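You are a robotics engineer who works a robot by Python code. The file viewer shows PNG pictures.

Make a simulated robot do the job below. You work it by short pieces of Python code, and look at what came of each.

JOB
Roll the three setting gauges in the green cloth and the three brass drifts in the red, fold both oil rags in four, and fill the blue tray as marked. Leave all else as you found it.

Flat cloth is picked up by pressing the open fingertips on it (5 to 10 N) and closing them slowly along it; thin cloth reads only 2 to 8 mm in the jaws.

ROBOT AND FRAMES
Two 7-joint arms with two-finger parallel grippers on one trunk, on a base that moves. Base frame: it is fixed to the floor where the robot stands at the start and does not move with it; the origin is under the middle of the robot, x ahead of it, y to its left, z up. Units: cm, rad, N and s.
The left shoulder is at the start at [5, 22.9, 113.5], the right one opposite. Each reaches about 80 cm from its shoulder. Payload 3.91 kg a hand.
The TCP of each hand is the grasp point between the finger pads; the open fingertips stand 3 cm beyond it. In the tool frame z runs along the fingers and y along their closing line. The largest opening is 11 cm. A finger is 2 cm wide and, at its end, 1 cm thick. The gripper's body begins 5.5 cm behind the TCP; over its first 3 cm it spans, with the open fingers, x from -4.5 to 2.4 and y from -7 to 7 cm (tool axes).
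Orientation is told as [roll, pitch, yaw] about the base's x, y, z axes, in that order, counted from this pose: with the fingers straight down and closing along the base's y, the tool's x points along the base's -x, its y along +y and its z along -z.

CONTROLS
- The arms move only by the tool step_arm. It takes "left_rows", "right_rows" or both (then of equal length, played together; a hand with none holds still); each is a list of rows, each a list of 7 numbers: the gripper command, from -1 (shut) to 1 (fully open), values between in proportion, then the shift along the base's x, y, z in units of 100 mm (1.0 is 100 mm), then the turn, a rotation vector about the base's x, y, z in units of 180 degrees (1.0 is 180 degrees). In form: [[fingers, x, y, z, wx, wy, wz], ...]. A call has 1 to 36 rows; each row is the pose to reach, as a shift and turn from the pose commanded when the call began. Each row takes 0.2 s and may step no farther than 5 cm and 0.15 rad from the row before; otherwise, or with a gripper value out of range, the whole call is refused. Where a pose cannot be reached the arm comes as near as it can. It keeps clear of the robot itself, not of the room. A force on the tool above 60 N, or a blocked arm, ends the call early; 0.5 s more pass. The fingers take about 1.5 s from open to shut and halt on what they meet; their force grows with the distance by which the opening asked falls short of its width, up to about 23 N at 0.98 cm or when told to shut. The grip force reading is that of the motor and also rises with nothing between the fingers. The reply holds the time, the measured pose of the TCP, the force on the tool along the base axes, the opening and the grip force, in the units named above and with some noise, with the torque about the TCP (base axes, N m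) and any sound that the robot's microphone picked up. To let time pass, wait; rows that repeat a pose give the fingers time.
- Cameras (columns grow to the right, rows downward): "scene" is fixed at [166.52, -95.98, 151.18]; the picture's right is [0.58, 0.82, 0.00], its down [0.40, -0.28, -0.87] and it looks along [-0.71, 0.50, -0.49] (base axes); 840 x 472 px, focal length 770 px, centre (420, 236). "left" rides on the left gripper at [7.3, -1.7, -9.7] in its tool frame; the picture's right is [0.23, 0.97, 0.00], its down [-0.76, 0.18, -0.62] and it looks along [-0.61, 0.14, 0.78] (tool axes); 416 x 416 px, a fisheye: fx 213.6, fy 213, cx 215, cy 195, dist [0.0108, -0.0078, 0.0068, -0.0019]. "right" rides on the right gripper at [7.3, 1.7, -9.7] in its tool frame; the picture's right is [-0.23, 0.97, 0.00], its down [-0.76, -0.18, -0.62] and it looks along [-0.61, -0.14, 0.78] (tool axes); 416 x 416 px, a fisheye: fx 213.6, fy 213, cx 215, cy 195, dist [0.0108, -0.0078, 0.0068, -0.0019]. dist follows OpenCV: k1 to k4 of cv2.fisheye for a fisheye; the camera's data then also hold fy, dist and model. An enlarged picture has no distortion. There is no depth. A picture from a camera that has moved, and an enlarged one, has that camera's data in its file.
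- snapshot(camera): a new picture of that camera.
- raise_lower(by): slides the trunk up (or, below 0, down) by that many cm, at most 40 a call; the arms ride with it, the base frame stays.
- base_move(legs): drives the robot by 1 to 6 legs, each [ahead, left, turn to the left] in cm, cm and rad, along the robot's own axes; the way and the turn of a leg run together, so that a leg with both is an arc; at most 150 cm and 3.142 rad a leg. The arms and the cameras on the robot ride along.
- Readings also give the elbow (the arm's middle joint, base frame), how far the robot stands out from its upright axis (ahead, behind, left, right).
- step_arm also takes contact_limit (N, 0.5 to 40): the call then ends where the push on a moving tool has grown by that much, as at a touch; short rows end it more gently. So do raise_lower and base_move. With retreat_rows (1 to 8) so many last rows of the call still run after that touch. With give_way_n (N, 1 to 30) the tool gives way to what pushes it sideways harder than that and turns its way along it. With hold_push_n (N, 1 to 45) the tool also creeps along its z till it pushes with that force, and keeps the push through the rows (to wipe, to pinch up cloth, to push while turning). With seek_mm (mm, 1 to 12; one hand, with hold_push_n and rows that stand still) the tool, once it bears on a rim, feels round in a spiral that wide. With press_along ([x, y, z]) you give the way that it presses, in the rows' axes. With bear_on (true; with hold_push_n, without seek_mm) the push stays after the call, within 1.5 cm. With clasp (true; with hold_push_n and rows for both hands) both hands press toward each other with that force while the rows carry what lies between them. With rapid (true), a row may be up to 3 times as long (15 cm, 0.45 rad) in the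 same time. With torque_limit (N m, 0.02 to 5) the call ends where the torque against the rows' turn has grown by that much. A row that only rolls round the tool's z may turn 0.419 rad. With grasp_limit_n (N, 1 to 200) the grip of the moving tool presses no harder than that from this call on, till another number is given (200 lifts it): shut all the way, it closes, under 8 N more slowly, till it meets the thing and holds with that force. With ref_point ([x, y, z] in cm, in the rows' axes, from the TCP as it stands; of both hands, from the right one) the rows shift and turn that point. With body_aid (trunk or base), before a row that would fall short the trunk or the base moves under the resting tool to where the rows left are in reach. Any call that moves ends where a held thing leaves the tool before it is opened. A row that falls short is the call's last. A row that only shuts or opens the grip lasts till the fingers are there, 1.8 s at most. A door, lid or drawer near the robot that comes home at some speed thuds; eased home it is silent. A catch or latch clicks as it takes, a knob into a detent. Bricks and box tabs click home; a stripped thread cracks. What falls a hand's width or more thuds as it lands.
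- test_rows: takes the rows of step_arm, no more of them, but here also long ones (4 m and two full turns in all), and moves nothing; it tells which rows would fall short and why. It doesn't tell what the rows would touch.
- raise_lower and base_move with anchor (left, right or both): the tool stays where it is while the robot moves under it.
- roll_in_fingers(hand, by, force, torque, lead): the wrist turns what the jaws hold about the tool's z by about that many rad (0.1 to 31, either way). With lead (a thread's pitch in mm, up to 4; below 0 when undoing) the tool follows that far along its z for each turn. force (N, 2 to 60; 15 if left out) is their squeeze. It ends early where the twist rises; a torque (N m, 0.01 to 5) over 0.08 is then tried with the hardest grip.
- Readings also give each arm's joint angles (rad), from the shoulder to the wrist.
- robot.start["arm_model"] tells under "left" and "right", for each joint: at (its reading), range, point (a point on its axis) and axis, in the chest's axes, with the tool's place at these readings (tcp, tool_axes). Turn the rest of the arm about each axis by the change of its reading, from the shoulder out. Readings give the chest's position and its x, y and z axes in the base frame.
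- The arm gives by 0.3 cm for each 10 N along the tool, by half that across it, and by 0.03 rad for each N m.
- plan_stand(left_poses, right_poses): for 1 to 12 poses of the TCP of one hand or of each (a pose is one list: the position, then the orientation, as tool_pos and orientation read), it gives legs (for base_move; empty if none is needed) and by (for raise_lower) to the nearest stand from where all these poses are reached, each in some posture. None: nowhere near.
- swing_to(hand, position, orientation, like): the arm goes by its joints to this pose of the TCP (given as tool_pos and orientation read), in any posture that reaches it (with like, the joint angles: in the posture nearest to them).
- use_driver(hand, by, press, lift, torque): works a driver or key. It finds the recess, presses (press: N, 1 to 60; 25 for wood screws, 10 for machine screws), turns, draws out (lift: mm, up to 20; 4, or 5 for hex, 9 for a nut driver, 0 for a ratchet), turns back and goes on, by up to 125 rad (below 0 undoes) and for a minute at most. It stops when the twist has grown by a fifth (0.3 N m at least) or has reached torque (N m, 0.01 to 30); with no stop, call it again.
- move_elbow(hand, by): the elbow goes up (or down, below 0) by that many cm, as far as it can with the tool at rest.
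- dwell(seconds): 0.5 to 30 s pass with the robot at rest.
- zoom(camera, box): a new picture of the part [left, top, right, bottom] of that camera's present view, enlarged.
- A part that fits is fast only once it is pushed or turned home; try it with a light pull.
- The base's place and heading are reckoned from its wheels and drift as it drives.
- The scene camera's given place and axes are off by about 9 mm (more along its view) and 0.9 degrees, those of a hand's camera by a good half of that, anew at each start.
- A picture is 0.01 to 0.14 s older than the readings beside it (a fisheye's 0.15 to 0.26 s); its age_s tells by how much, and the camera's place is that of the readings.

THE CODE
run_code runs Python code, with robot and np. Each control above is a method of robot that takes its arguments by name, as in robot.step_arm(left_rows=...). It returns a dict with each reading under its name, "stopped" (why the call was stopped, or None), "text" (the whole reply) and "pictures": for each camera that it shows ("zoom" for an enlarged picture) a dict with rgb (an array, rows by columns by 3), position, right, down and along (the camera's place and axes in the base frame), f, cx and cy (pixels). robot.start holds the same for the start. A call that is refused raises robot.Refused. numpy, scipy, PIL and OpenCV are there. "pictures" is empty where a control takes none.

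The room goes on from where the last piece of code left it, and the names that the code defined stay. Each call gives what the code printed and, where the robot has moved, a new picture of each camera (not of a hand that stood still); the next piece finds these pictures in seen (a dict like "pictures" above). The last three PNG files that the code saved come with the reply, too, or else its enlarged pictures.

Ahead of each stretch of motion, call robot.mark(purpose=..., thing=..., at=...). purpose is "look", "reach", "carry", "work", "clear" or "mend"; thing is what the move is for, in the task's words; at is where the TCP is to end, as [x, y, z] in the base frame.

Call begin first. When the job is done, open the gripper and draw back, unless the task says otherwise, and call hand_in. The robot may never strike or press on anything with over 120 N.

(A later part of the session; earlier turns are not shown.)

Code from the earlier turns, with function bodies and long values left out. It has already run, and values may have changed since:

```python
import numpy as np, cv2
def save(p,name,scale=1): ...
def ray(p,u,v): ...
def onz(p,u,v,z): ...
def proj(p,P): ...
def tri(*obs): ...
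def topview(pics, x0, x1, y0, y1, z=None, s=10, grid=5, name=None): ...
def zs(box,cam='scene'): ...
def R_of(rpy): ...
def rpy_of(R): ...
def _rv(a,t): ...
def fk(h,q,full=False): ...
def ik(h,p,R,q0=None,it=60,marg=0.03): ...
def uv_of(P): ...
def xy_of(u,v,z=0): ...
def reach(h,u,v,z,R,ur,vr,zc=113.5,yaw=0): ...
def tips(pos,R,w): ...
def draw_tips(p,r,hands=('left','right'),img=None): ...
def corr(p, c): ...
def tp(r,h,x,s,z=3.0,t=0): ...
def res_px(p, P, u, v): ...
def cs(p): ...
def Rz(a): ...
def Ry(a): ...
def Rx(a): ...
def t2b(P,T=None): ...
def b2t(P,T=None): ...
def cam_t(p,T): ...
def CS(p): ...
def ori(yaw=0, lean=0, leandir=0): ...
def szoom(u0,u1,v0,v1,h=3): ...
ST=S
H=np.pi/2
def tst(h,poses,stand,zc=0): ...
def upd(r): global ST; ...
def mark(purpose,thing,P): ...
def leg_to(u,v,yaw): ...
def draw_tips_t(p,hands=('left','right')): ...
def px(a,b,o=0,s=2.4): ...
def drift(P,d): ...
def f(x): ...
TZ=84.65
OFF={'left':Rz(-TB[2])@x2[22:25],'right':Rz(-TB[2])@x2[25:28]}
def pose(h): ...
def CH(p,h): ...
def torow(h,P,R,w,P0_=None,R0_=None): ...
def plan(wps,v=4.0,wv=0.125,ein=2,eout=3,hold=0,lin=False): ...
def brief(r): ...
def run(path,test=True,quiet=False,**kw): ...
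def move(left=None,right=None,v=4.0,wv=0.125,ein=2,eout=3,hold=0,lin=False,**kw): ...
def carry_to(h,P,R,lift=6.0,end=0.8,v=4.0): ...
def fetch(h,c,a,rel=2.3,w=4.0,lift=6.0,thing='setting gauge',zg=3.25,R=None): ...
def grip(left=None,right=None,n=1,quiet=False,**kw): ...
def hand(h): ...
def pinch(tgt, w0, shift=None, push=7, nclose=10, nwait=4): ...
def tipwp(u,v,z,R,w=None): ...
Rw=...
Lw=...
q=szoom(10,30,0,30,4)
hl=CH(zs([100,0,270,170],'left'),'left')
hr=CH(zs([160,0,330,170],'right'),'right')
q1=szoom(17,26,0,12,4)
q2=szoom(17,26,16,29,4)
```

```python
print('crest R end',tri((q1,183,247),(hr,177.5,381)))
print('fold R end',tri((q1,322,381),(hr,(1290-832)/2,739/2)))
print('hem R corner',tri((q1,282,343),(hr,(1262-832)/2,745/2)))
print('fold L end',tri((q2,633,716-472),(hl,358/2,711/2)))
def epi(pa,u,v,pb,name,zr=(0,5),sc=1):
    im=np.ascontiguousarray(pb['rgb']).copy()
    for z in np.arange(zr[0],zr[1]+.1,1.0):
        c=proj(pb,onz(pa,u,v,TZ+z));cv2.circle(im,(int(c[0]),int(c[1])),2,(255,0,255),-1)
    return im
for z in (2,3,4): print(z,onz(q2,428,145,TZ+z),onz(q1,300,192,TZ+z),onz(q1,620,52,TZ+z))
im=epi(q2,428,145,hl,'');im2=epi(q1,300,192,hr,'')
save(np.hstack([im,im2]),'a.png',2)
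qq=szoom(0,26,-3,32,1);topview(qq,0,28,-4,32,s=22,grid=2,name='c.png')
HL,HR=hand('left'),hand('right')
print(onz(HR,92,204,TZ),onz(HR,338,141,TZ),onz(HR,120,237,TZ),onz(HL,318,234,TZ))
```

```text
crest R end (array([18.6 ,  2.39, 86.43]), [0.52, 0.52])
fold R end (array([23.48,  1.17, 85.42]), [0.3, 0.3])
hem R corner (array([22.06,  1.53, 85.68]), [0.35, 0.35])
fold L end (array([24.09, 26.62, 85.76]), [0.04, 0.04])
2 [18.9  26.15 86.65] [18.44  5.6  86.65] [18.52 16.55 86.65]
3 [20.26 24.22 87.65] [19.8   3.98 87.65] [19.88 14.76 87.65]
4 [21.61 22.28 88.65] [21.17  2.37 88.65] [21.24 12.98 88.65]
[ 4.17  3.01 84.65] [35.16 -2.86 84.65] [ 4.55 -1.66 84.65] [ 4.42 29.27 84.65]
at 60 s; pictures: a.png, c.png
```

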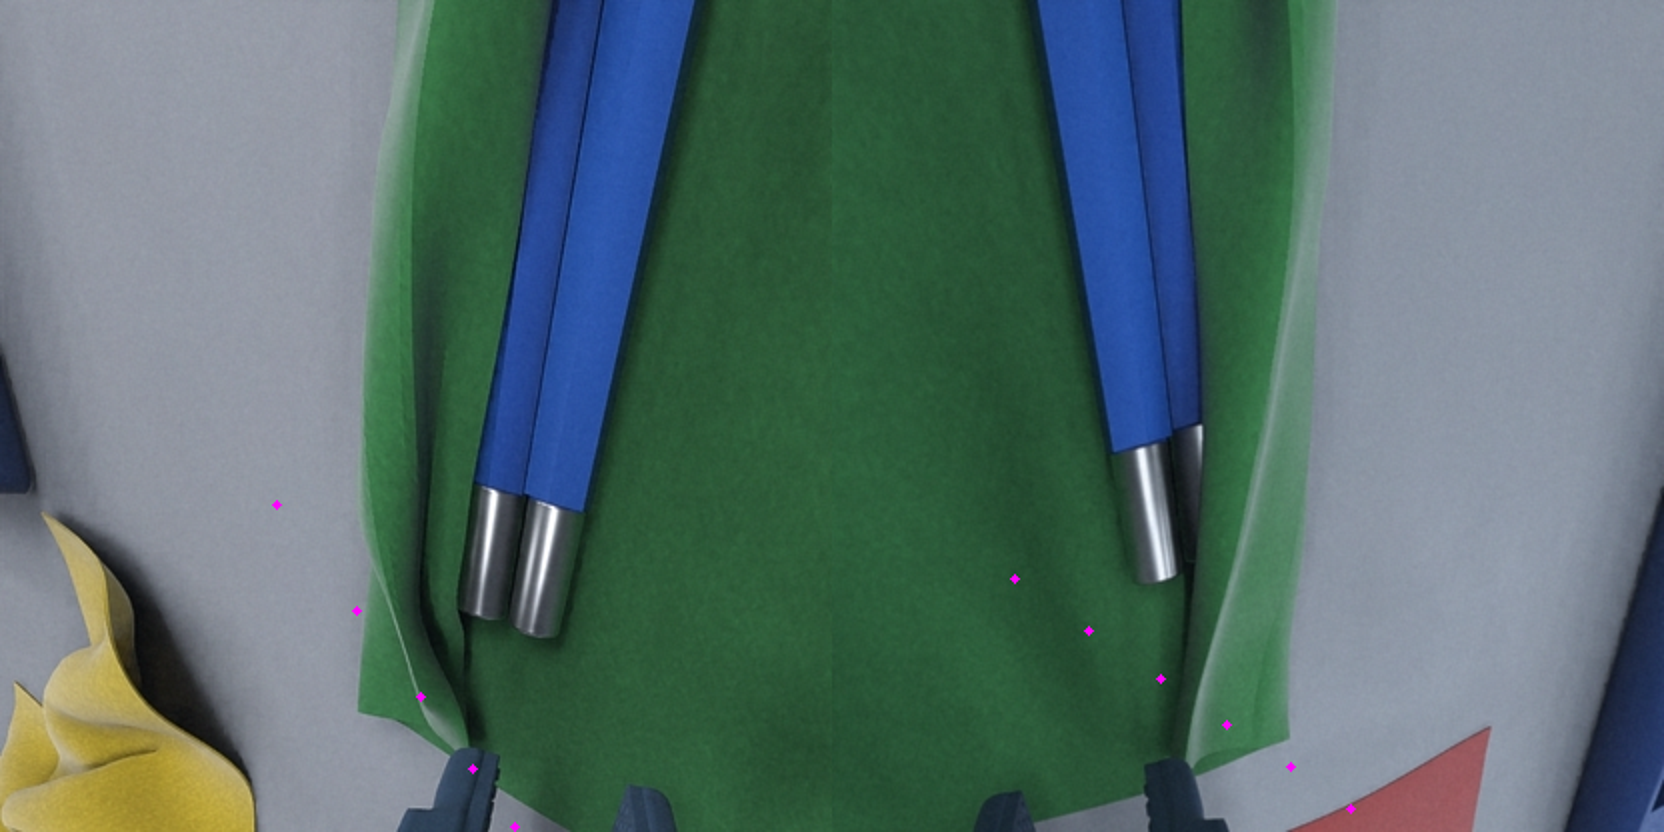

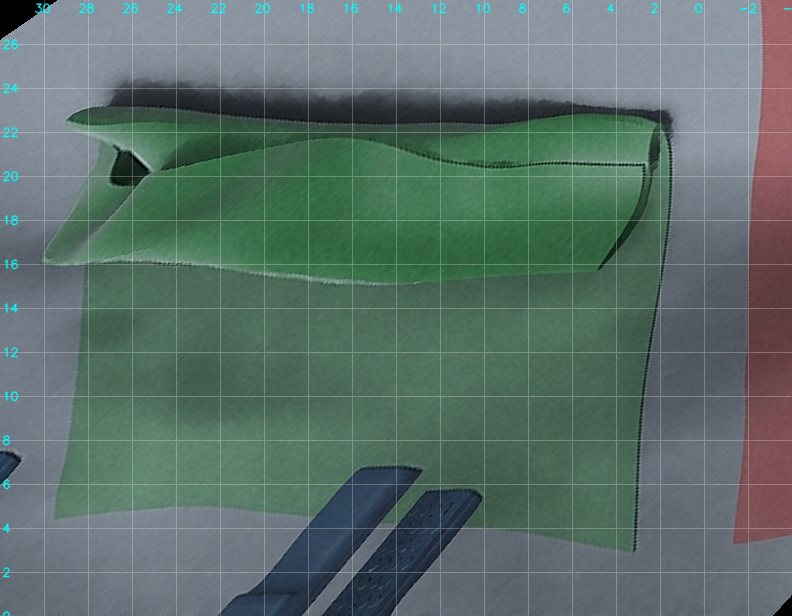

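```python
dO=np.array([-1.1,0.3,-0.1]);OFF['right']=OFF['right']+dO;hr['position']=hr['position']+dO;HR['position']=HR['position']+dO
print('crest R end',tri((q1,183,247),(hr,177.5,381)),'fold',tri((q1,322,381),(hr,(1290-832)/2,739/2)),'hem',tri((q1,282,343),(hr,(1262-832)/2,745/2)))
def epi(pa,pts,pb,zs_):
    im=np.ascontiguousarray(pb['rgb']).copy()
    for u,v in pts:
      for z in zs_:
        c=proj(pb,onz(pa,u,v,TZ+z));cv2.circle(im,(int(round(c[0])),int(round(c[1]))),1,(255,0,255) if z%1==0 else (255,255,0),-1)
    return im
im=epi(q2,[(428,145),(300,200)],hl,np.arange(2,4.6,.5));im2=epi(q1,[(300,192),(440,115),(620,52)],hr,np.arange(1,4.1,.5))
save(np.hstack([im,im2]),'a.png',2)
qq=szoom(8,20,0,30,10);save(draw_tips_t(qq),'b.png')
```

```text
crest R end (array([17.87,  2.74, 86.06]), [0.21, 0.21]) fold (array([22.84,  1.47, 85.04]), [0.01, 0.01]) hem (array([21.4 ,  1.85, 85.3 ]), [0.05, 0.05])
at 60 s; pictures: a.png, b.png
```

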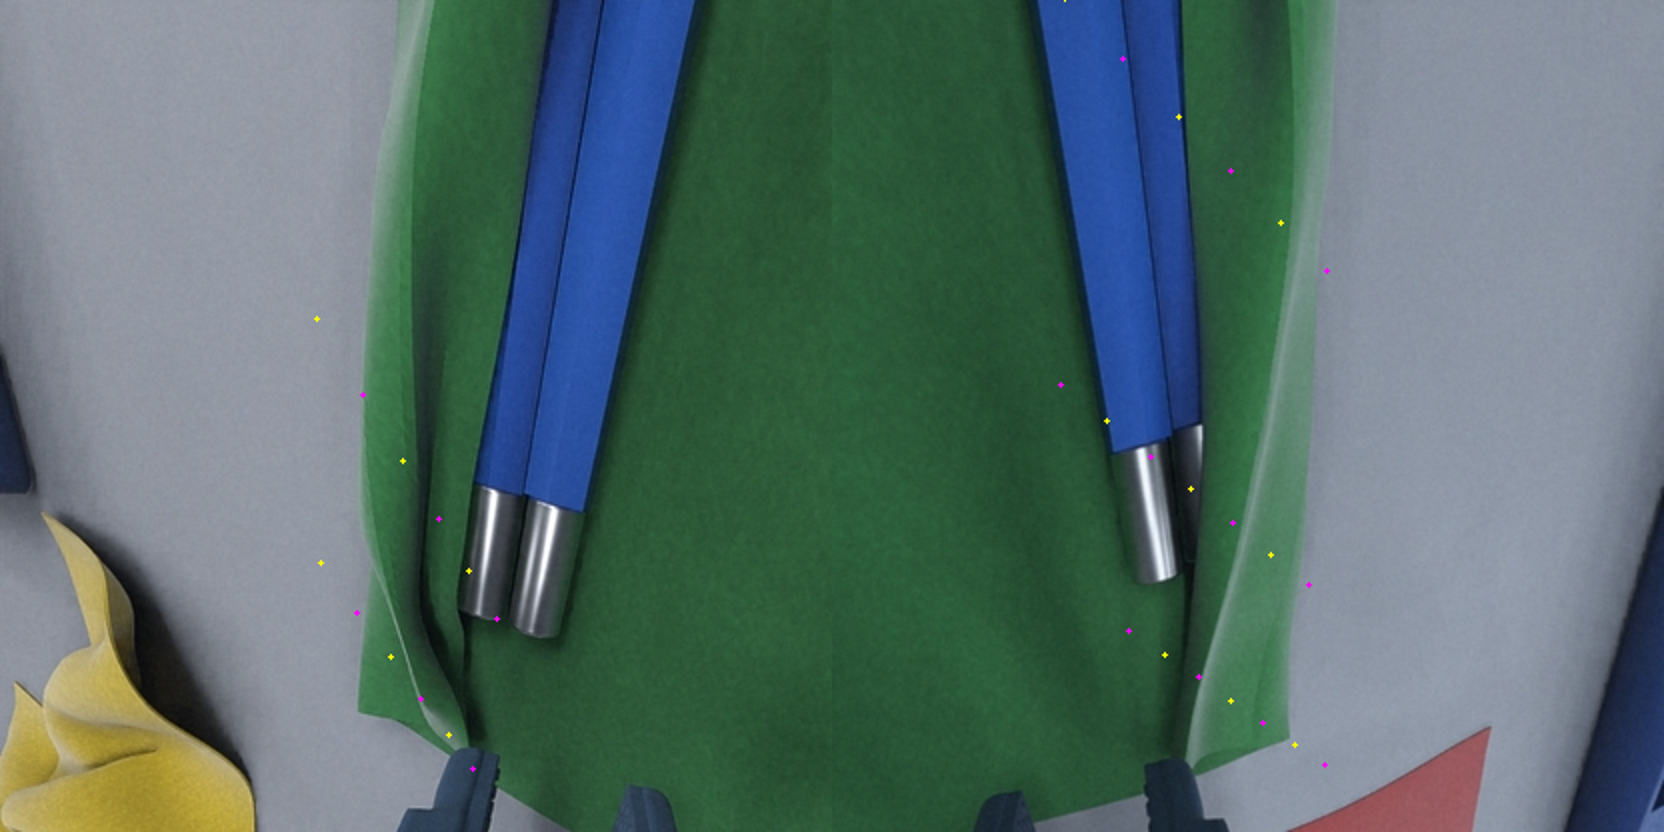

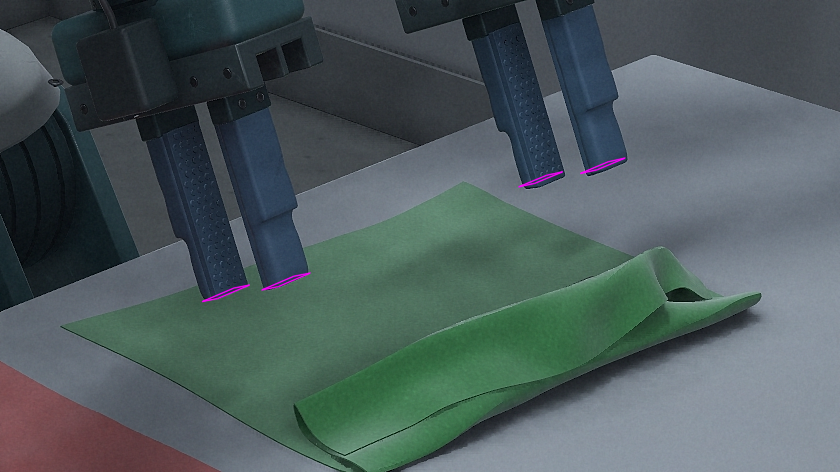

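```python
Rw=[tipwp(17.0,5.0,4.6,ori(-H,-.3),3.0),tipwp(18.3,5.0,2.8,ori(-H,-.2),3.0),tipwp(18.8,5.0,1.05,ori(-H,-.15),3.0)]
Lw=[tipwp(18.3,24.1,5.2,ori(H,-.3),3.0),tipwp(19.9,24.1,3.6,ori(H,-.15),3.0),tipwp(20.4,24.1,1.55,ori(H,-.1),3.0)]
mark('mend','green cloth',Rw[-1][0])
r=move(left=Lw,right=Rw,v=[2,1.5,1],wv=0.08,quiet=True)
qq=szoom(14,26,0,30,5);save(draw_tips_t(qq),'a.png')
r=run({'left':[(Lw[-1][0],Lw[-1][1],w) for w in (2.2,1.4,.6,0,0,0)],'right':[(Rw[-1][0],Rw[-1][1],w) for w in (2.2,1.4,.6,0,0,0)]})
qq=szoom(14,26,0,30,5);save(qq,'b.png')
```

```text
stopped: None t 64.8
  left [20.11 24.02 89.2 ] rpy [-0.09 -0.    1.57] w 0.22 gf 22.9 F [-0.4, -0.7, 0.3] elb z 111.88
  right [18.37  5.01 88.67] rpy [ 0.14  0.   -1.58] w 0.19 gf 22.9 F [0.3, 0.3, -0.2] elb z 117.27
  | left joints allow a turn about the tool's z of: [2.793, -3.142]
  | right joints allow a turn about the tool's z of: [2.967, -2.967]
at 65 s; pictures: scene, right, left, a.png, b.png
```

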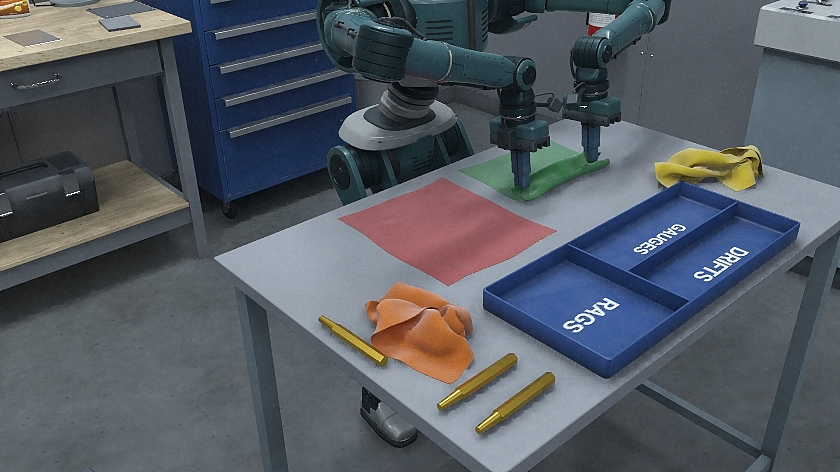

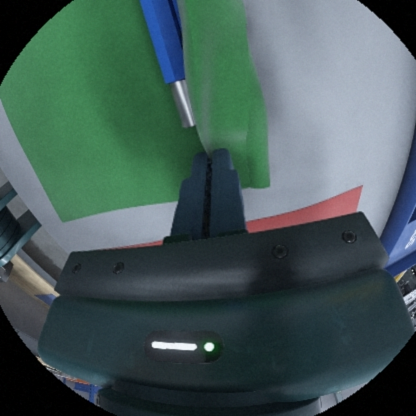

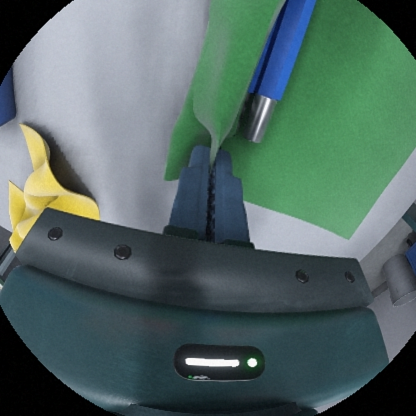

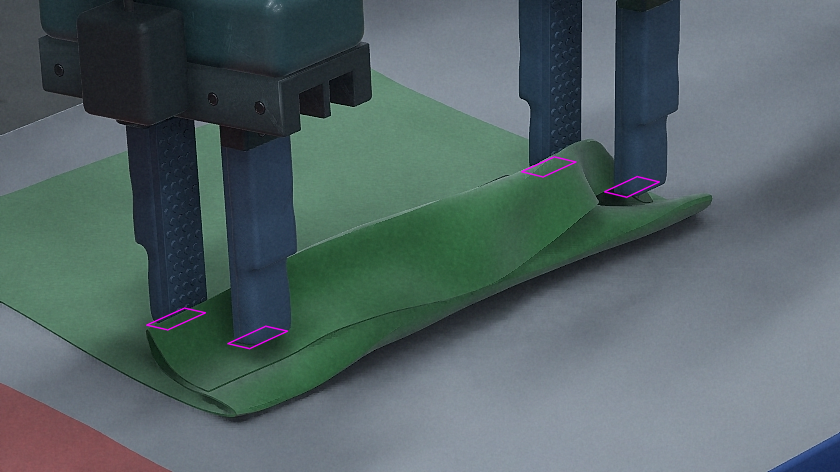

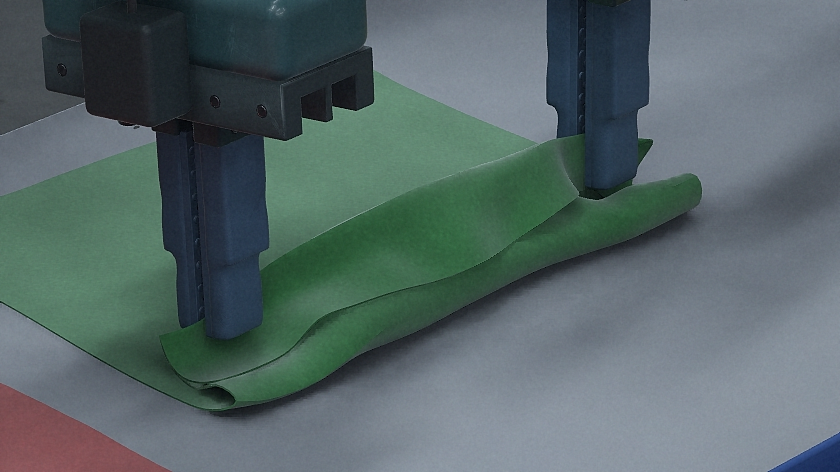

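```python
Rw=[tipwp(17.8,5.0,3.5,ori(-H,-.15)),tipwp(14.5,4.9,6.0,ori(-H,-.15)),tipwp(11.6,4.9,8.2,ori(-H,-.15))]
Lw=[tipwp(18.6,24.2,3.9,ori(H,-.15)),tipwp(14.6,24.4,6.3,ori(H,-.15)),tipwp(11.4,24.4,8.5,ori(H,-.15))]
mark('mend','green cloth',Rw[-1][0])
r=move(left=Lw,right=Rw,v=[1.3,1.0,0.8],hold=1)
qq=szoom(4,24,0,30,9);save(qq,'b.png')
save(np.hstack([topview(hand('left'),0,24,10,32,z=TZ+1.1,s=22,grid=2),topview(hand('right'),0,24,-2,20,z=TZ+1.1,s=22,grid=2)]),'c.png')
```

```text
stopped: None t 68.1
  left [11.01 24.38 96.15] rpy [-0.15  0.    1.57] w 0.22 gf 22.8 F [-0.2, -1.0, -0.4] elb z 115.6
  right [11.13  4.89 95.79] rpy [ 0.15  0.   -1.57] w 0.19 gf 23.0 F [0.1, 1.1, -0.1] elb z 121.69
  | left joints allow a turn about the tool's z of: [3.142, -2.793]
  | right joints allow a turn about the tool's z of: [2.793, -3.142]
at 68 s; pictures: scene, right, left, b.png, c.png
```

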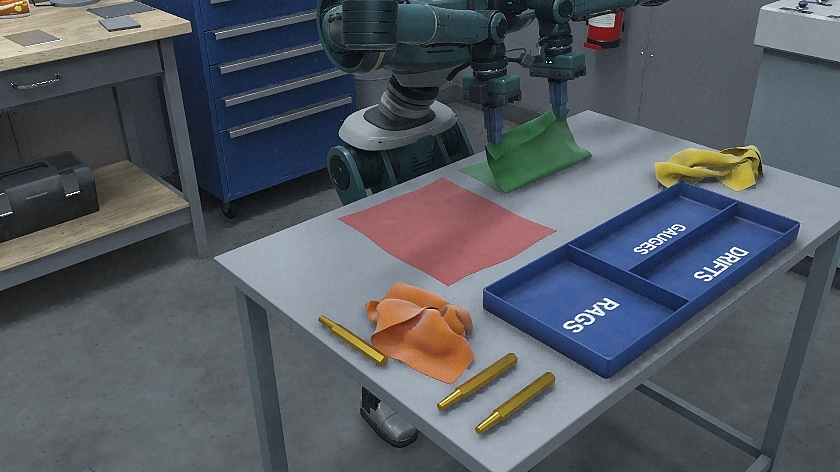

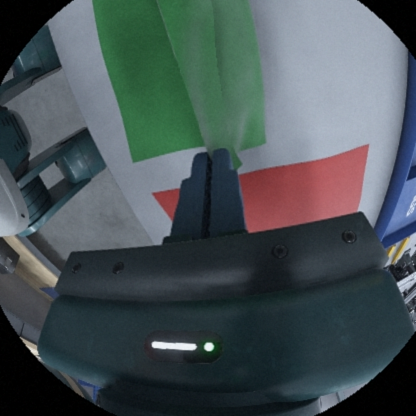

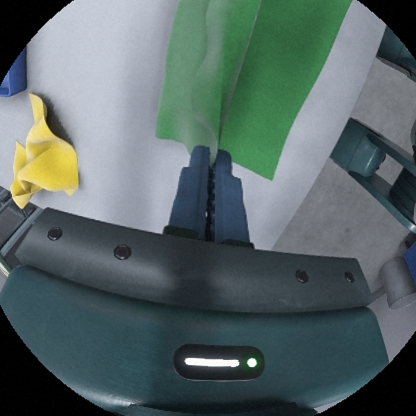

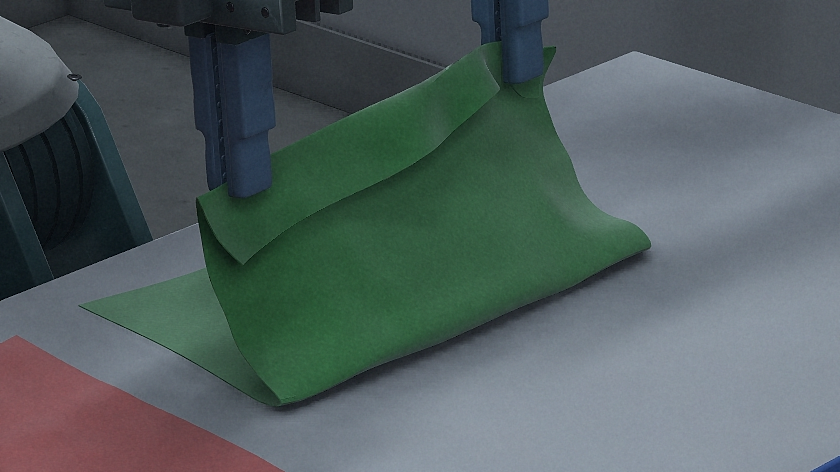

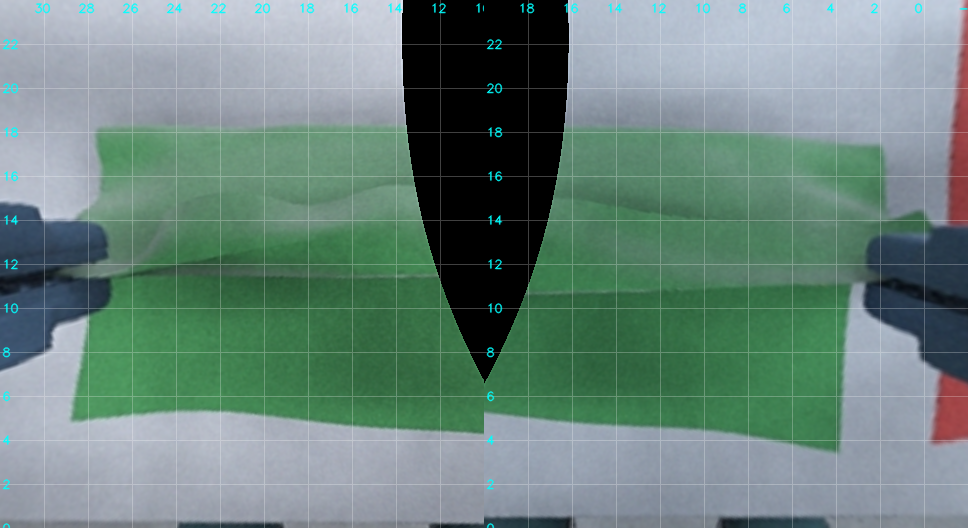

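```python
arc=[(10.7,9.2,-.15),(12.5,10.3,-.2),(17.5,10.9,-.3),(23,8.9,-.45),(26.6,5.2,-.55),(27.7,2.9,-.62),(27.0,1.6,-.6),(26.3,0.9,-.5)]
Rw=[tipwp(u,4.9,z,ori(-H,l)) for u,z,l in arc];Lw=[tipwp(u+(-.2 if u<15 else .5),24.4,z+(.3 if z>5 else 0),ori(H,l)) for u,z,l in arc]
mark('mend','green cloth',Rw[-1][0])
r=move(left=Lw,right=Rw,v=[.7,1.2,2.2,2.2,2,1.4,.9,.7],hold=1)
qq=szoom(8,32,0,30,4);save(qq,'b.png')
save(np.hstack([topview(hand('left'),8,34,10,32,z=TZ+.6,s=22,grid=2),topview(hand('right'),8,34,-2,20,z=TZ+.6,s=22,grid=2)]),'c.png')
```

```text
stopped: None t 72.6
  left [25.3  24.44 88.16] rpy [-0.51  0.    1.57] w 0.22 gf 23.4 F [0.0, -0.3, 1.5] elb z 110.92
  right [24.86  4.95 88.23] rpy [ 0.5  -0.   -1.58] w 0.19 gf 23.5 F [0.3, 0.4, -0.5] elb z 117.09
  | left joints allow a turn about the tool's z of: [3.491, -3.665]
  | right joints allow a turn about the tool's z of: [3.665, -3.491]
at 73 s; pictures: scene, right, left, b.png, c.png
```

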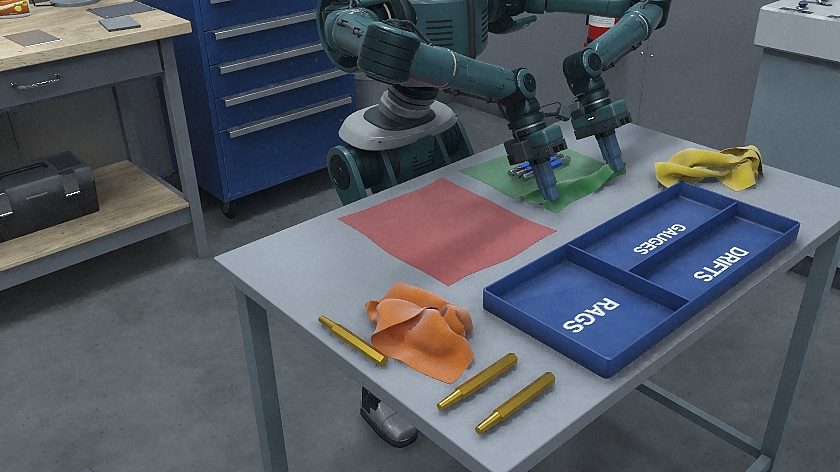

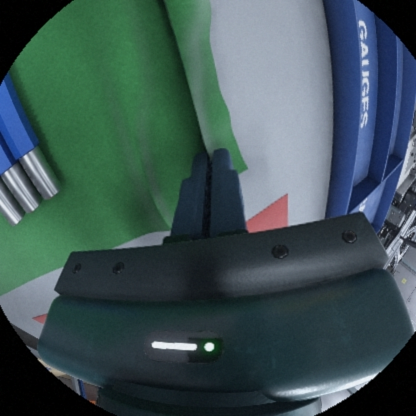

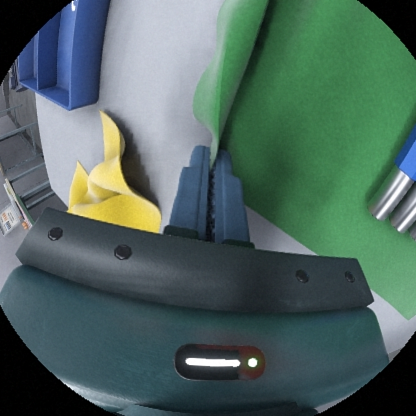

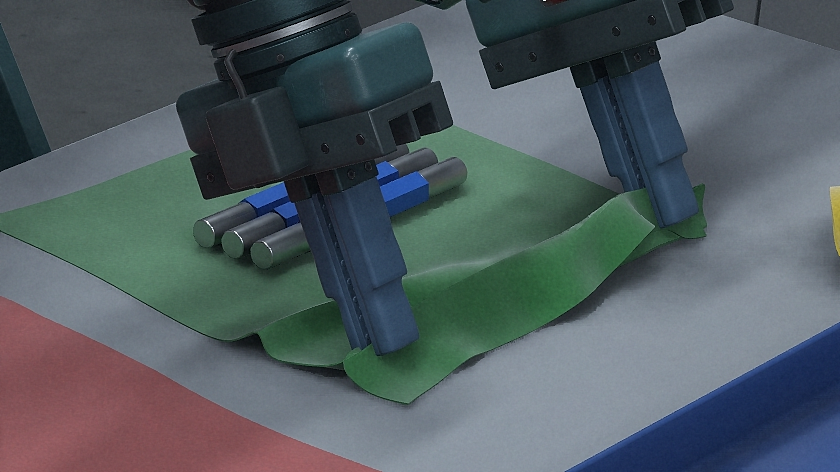

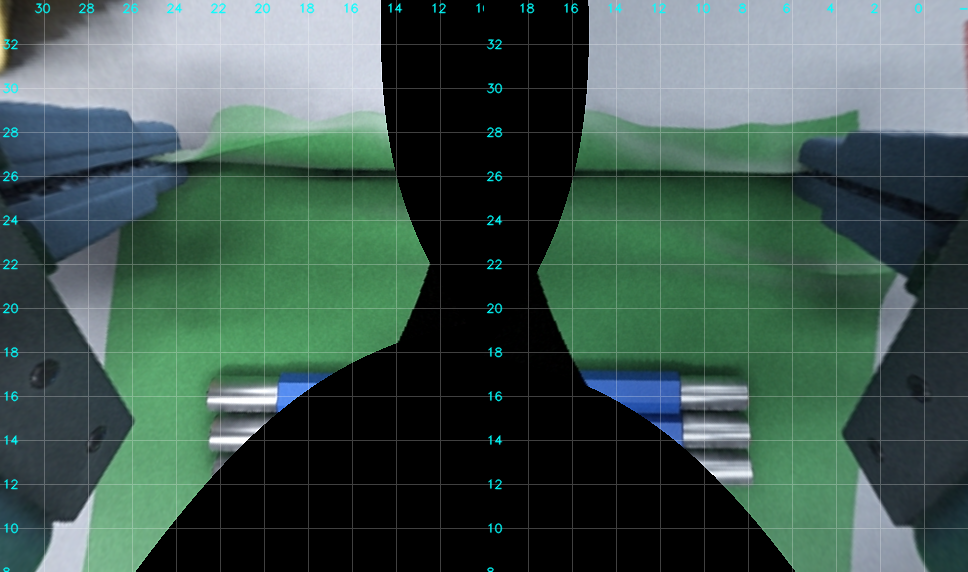

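```python
mark('clear','green cloth',(24,4.9,TZ+8))
grip(left=1.8,right=1.8,quiet=True)
PI=np.pi
Rw=[tipwp(25.0,4.9,3.6,ori(-H,-.42),2.4),tipwp(20,4.6,6.0,ori(-H-.35,-.25),3.2),tipwp(8,5.4,4.6,ori(-PI+.15),3.4),tipwp(3.8,5.9,1.3,ori(-PI),3.4)]
Lw=[tipwp(25.5,24.4,3.6,ori(H,-.42),2.4),tipwp(20.5,25.5,6.0,ori(H+.35,-.25),3.2),tipwp(9,26.4,4.6,ori(PI-.15),3.4),tipwp(5.1,26.3,1.3,ori(PI),3.4)]
mark('reach','green cloth',Rw[-1][0])
r=move(left=Lw,right=Rw,v=[2,3,3.5,2],hold=1)
qq=szoom(0,32,0,30,3);save(draw_tips_t(qq),'b.png')
def tv(h,u0,u1,v0,v1,z=0.1,s=30,grid=1,pic=None,foot=True):
    p=hand(h) if pic is None else pic
    im=topview(p,u0,u1,v0,v1,z=TZ+z,s=s,grid=grid)
    if foot:
        P,R=pose(h)
        for t in tips(P,R,ST[h+'_grip_width']):
            cv2.polylines(im,[np.round(np.c_[(v1-t[:,1])*s,(u1-t[:,0])*s]).astype(np.int32)],True,(255,0,255),1,cv2.LINE_AA)
    return im
save(np.hstack([tv('left',0,16,19,33),tv('right',0,16,-1,13)]),'c.png')
```

```text
NOT RUN: left hand would fall short: row 18, 19, 20 (row 18: joint 4 at its end (1 is at the shoulder); short by 1.1 cm and 0.035 rad; the last pose is in reach with the trunk moved by 5.0 cm; with body_aid the robot looks for a place from which the rows are in reach)
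Traceback (most recent call last):
  File "code37", line 8, in <module>
    r=move(left=Lw,right=Rw,v=[2,3,3.5,2],hold=1)
  File "code17", line 54, in move
    return run(plan({h:w for h,w in (('left',left),('right',right)) if w is not None},v,wv,ein,eout,hold,lin),**kw)
  File "code17", line 44, in run
    if 'every row is in reach' not in t: print('NOT RUN:',t); raise RuntimeError('reach')
                                                              ^^^^^^^^^^^^^^^^^^^^^^^^^^^
RuntimeError: reach
at 73 s; pictures: scene, right, left
```

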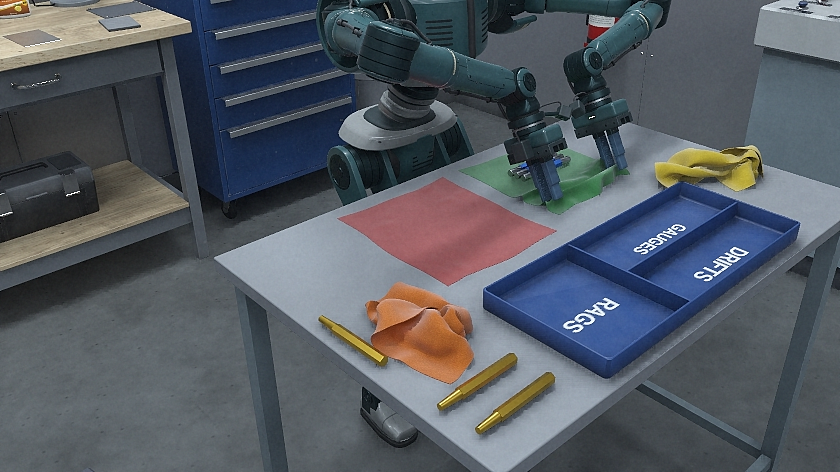

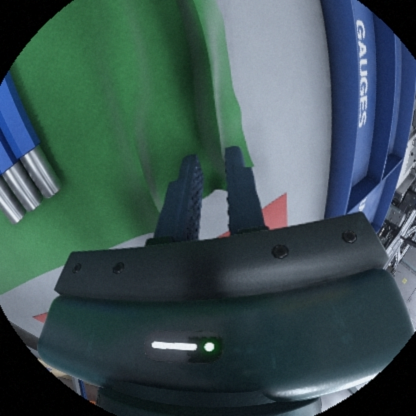

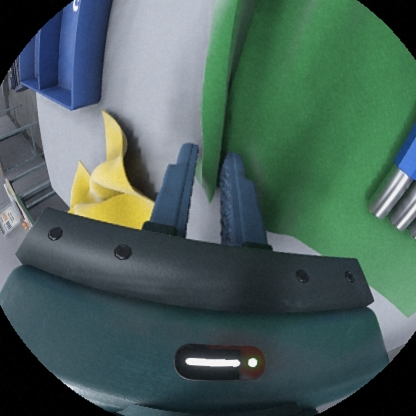

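```python
def test(left=None,right=None,dz=0):
    path=plan({h:w for h,w in (('left',left),('right',right)) if w is not None})
    n=len(next(iter(path.values())));idx=np.unique(np.linspace(0,n-1,min(n,36)).round().astype(int))
    return robot.test_rows(**{h+'_rows':[torow(h,path[h][j][0]-[0,0,dz],*path[h][j][1:]) for j in idx] for h in path})['text']
fut_R=[tipwp(3.8,6.7,0,ori(-PI)),tipwp(11,6.7,7,ori(-PI,.3)),tipwp(17.5,6.7,1.5,ori(-PI,.65)),tipwp(28,5.9,0,ori(-PI)),tipwp(17,6.7,12,ori(-PI,-.3)),tipwp(5,6.7,1,ori(-PI,-.3))]
fut_L=[tipwp(5.1,25.5,0,ori(PI)),tipwp(11,25.5,7,ori(PI,.3)),tipwp(17.5,25.5,1.5,ori(PI,.65)),tipwp(28,24,0,ori(PI)),tipwp(17,24,12,ori(PI,-.3)),tipwp(5,24,1,ori(PI,-.3))]
for dz in (6,10,14): print(dz,test(Lw+fut_L,Rw+fut_R,dz))
```

```text
6 left hand would fall short: row 33, 34, 35, 36 (row 33: joint 4 at its end (1 is at the shoulder); short by 3.3 cm and 0.0 rad; the last pose is in reach with the trunk moved by 5.0 cm; with body_aid the robot looks for a place from which the rows are in reach)
10 every row is in reach
14 every row is in reach
at 73 s; pictures: scene
```

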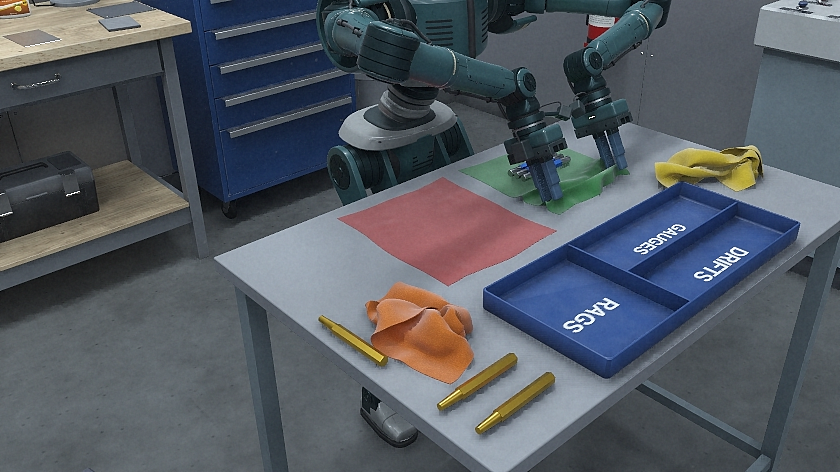

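```python
mark('clear','green cloth',(24,4.9,TZ+17))
r=move(left=Lw[:1],right=Rw[:1],v=1.5,eout=1,quiet=True)
mark('reach','green cloth',Rw[-1][0])
upd(robot.raise_lower(by=11))
Rw2=[tipwp(9,5.4,7,ori(-PI+.3),3.4),Rw[-1]];Lw2=[tipwp(10,26.4,7,ori(PI-.3),3.4),Lw[-1]]
r=move(left=Lw2,right=Rw2,v=[3.8,2.2],hold=1)
qq=szoom(0,32,0,30,3);save(draw_tips_t(qq),'b.png')
def tv(h,u0,u1,v0,v1,z=0.1,s=30,grid=1,pic=None,foot=True):
    p=hand(h) if pic is None else pic
    im=topview(p,u0,u1,v0,v1,z=TZ+z,s=s,grid=grid)
    if foot:
        P,R=pose(h)
        for t in tips(P,R,ST[h+'_grip_width']):
            cv2.polylines(im,[np.round(np.c_[(v1-t[:,1])*s,(u1-t[:,0])*s]).astype(np.int32)],True,(255,0,255),1,cv2.LINE_AA)
    return im
save(np.hstack([tv('left',0,16,19,33),tv('right',0,16,-1,13)]),'c.png')
```

```text
stopped: None t 80.7
  left [ 5.06 26.33 89.03] rpy [ 0.   -0.   -3.14] w 3.51 gf 0.0 F [-0.2, 0.0, 0.2] elb z 112.21
  right [ 3.79  5.89 89.04] rpy [ 0.    0.   -3.14] w 3.48 gf 0.1 F [-0.4, 0.3, -0.2] elb z 116.59
  | left joints allow a turn about the tool's z of: [5.061, -1.92]
  | right joints allow a turn about the tool's z of: [1.571, -5.411]
at 81 s; pictures: scene, right, left, b.png, c.png
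```

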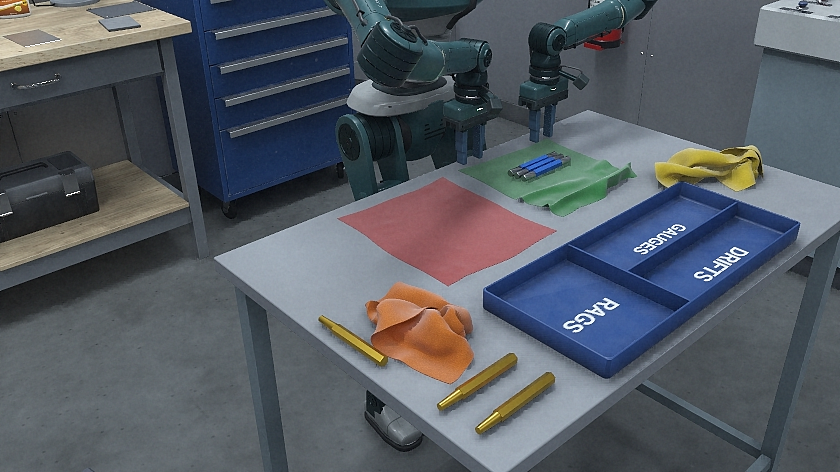

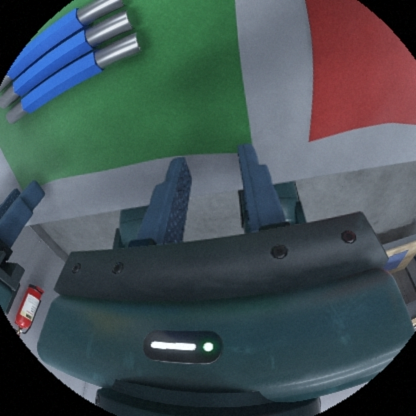

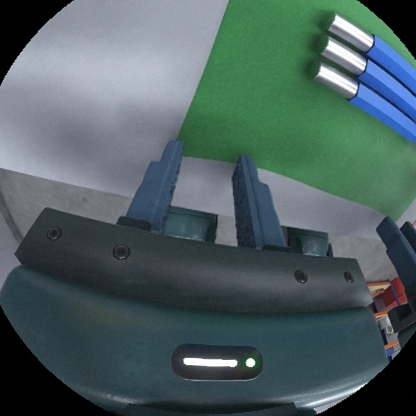

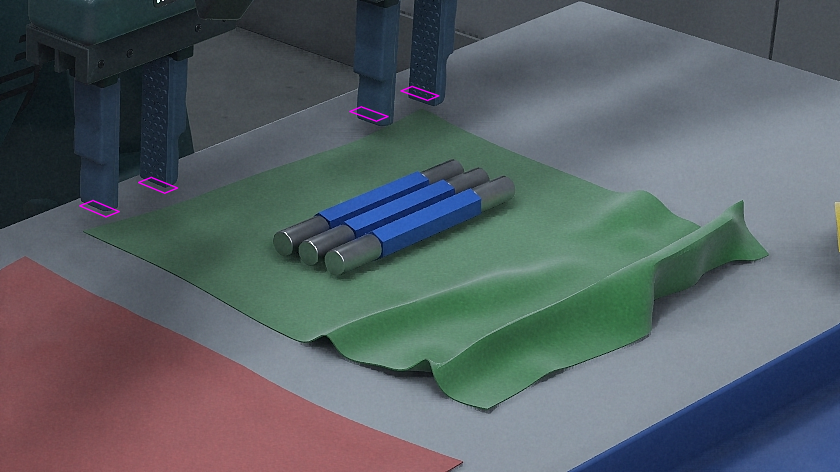

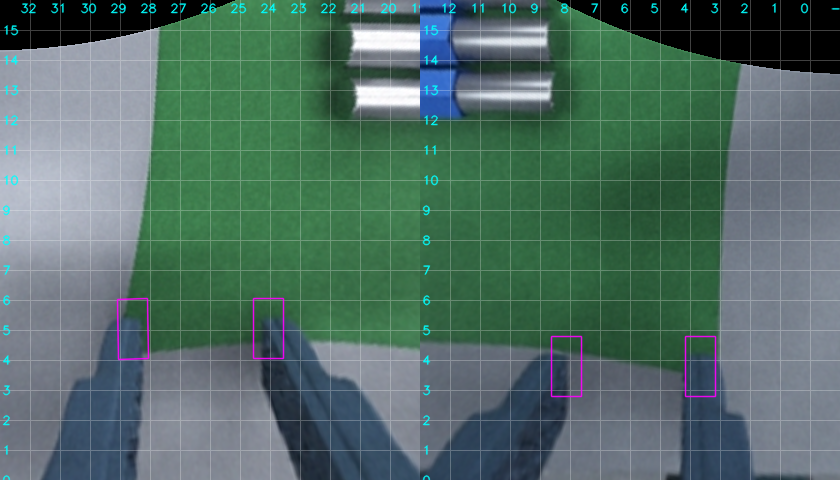

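```python
mark('work','green cloth',(4.3,6.9,TZ+3))
RRn=ori(-PI-.12);RLn=ori(PI+.08)
r=pinch({'right':(np.array([4.3,6.15,TZ+3.5]),RRn),'left':(np.array([4.85,26.0,TZ+3.5]),RLn)},3.4,shift={'left':(0,-.8,0),'right':(0,.8,0)},nclose=9)
qq=szoom(0,18,0,30,3);save(qq,'b.png')
save(np.hstack([tv('left',0,16,19,33),tv('right',0,16,-1,13)]),'c.png')
```

```text
stopped: None t 90.6
  left [ 4.88 25.11 88.19] rpy [ 0.   -0.   -3.06] w 0.19 gf 22.6 F [-1.2, -0.7, 9.3] elb z 110.9
  right [ 4.3   7.03 87.5 ] rpy [0.   0.   3.02] w 0.14 gf 23.0 F [1.0, 1.4, 3.9] elb z 114.89
  | left joints allow a turn about the tool's z of: [5.236, -1.92]
  | right joints allow a turn about the tool's z of: [1.745, -5.411]
at 91 s; pictures: scene, right, left, b.png, c.png
```

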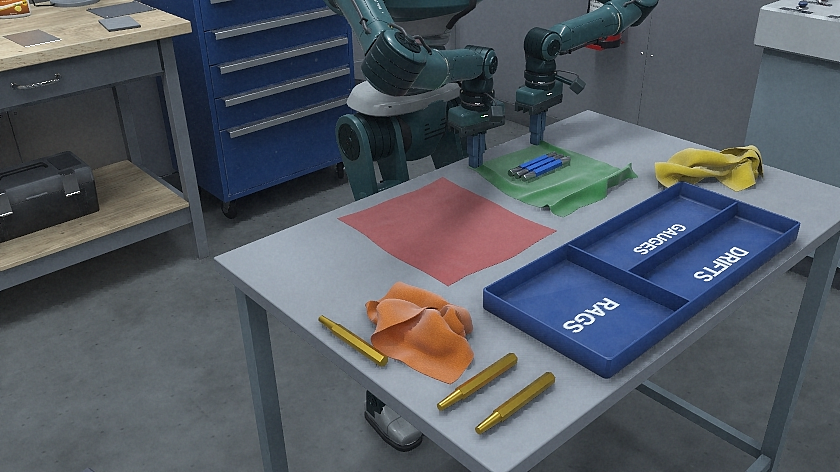

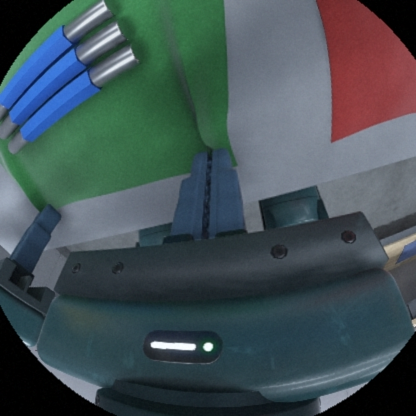

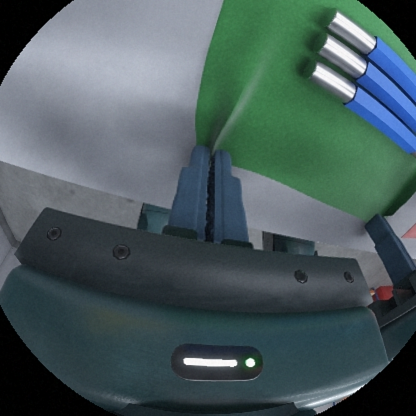

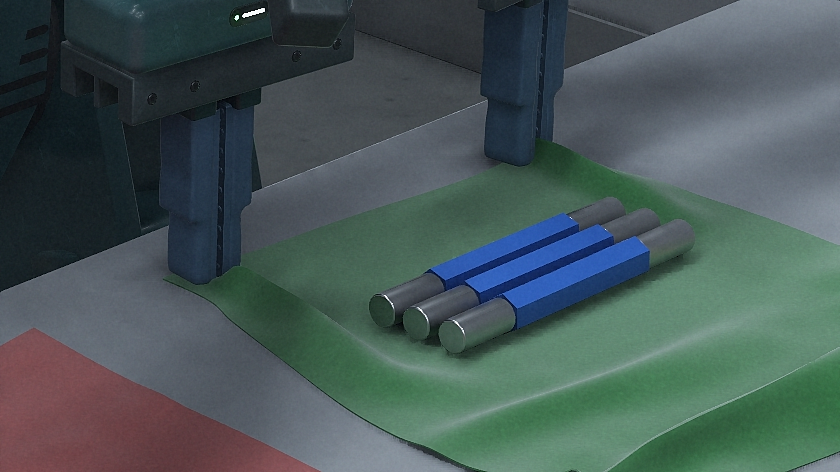

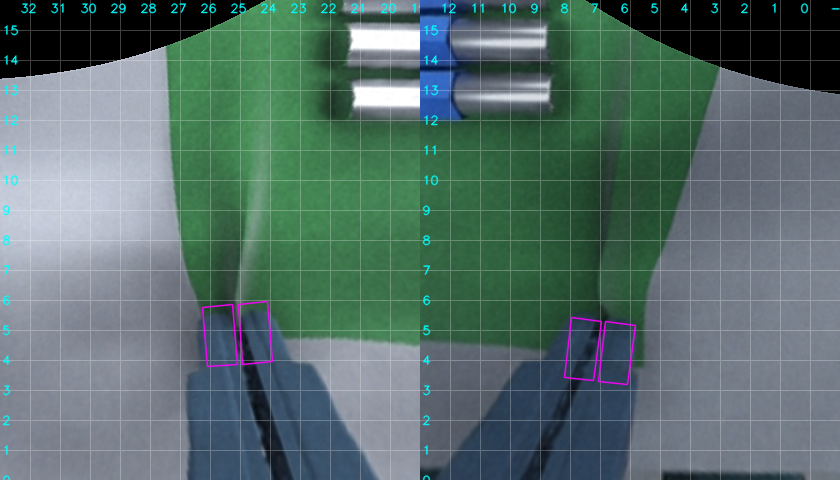

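```python
OFF['left']=OFF['left']+[0,0,-0.35];OFF['right']=OFF['right']+[0,0,0.3]
arc=[(5.1,2.2,.03),(7.4,5.0,.18),(11.7,6.7,.38),(15.6,5.2,.58),(17.3,2.9,.7),(17.6,2.0,.72)]
def yw(h,s): return (-PI-.12*(1-s)) if h=='right' else (PI+.08*(1-s))
Rw=[tipwp(u+(.15 if i>2 else -.15),7.03,z,ori(yw('right',min(1,i/3)),l)) for i,(u,z,l) in enumerate(arc)]
Lw=[tipwp(u+(-.15 if i>2 else .15),25.11,z,ori(yw('left',min(1,i/3)),l)) for i,(u,z,l) in enumerate(arc)]
mark('work','green cloth',Rw[-1][0])
r=move(left=Lw,right=Rw,v=[1.4,1.8,2,2,1.5,1],wv=0.08,hold=1)
qq=szoom(8,22,0,30,4);save(qq,'b.png')
save(np.hstack([tv('left',8,24,17,31,z=2),tv('right',8,24,0,14,z=2)]),'c.png')
```

```text
stopped: None t 94.0
  left [19.38 25.19 88.67] rpy [ 0.   -0.71  3.14] w 0.19 gf 23.3 F [-0.4, -0.7, 0.7] elb z 111.59
  right [19.73  7.02 88.71] rpy [-0.   -0.72 -3.14] w 0.14 gf 23.1 F [0.6, 1.0, 0.5] elb z 113.9
  | left joints allow a turn about the tool's z of: [3.84, -2.094]
  | right joints allow a turn about the tool's z of: [2.269, -3.84]
at 94 s; pictures: scene, right, left, b.png, c.png
```

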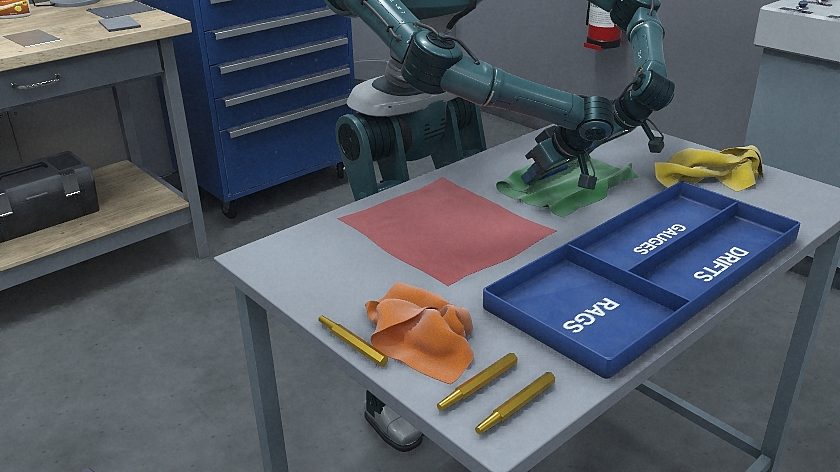

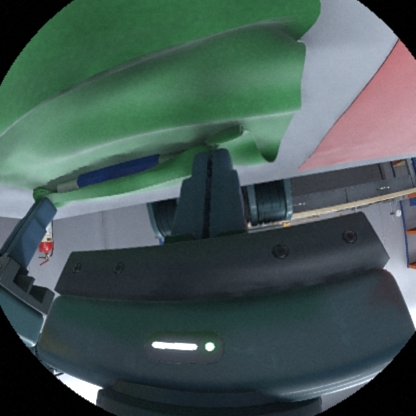

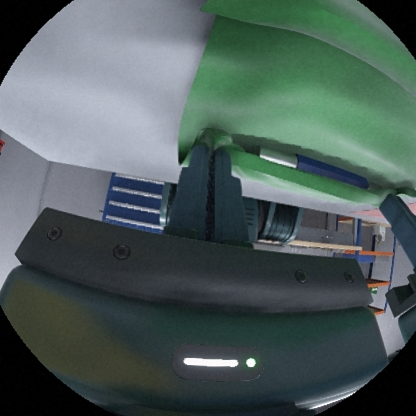

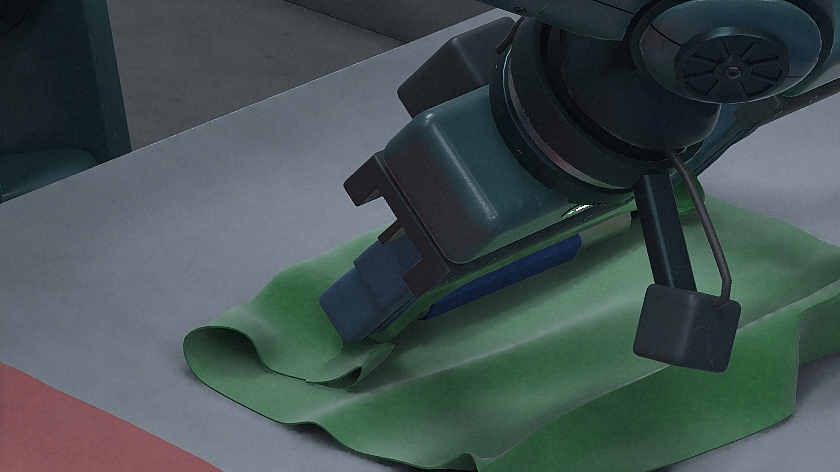

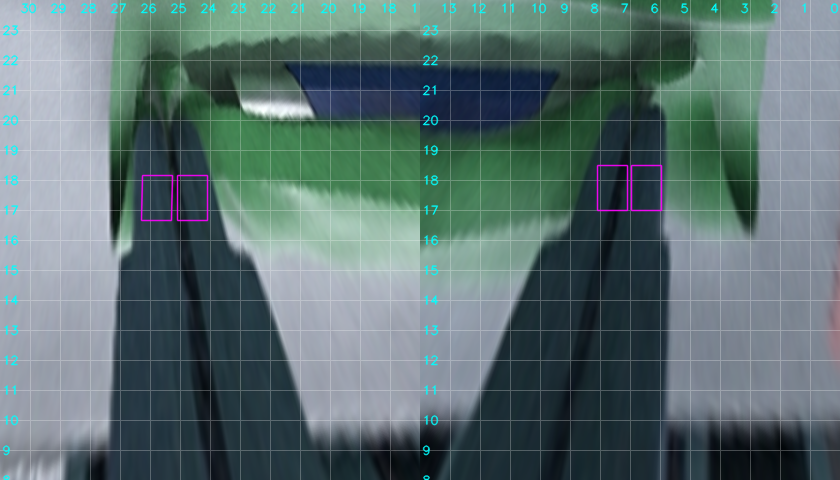

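```python
hl=CH(zs([170,70,400,260],'left'),'left');hr=CH(zs([30,70,290,260],'right'),'right')
save(np.hstack([hl['rgb'],hr['rgb']]),'a.png',2)
```

```text
at 94 s; pictures: a.png
```

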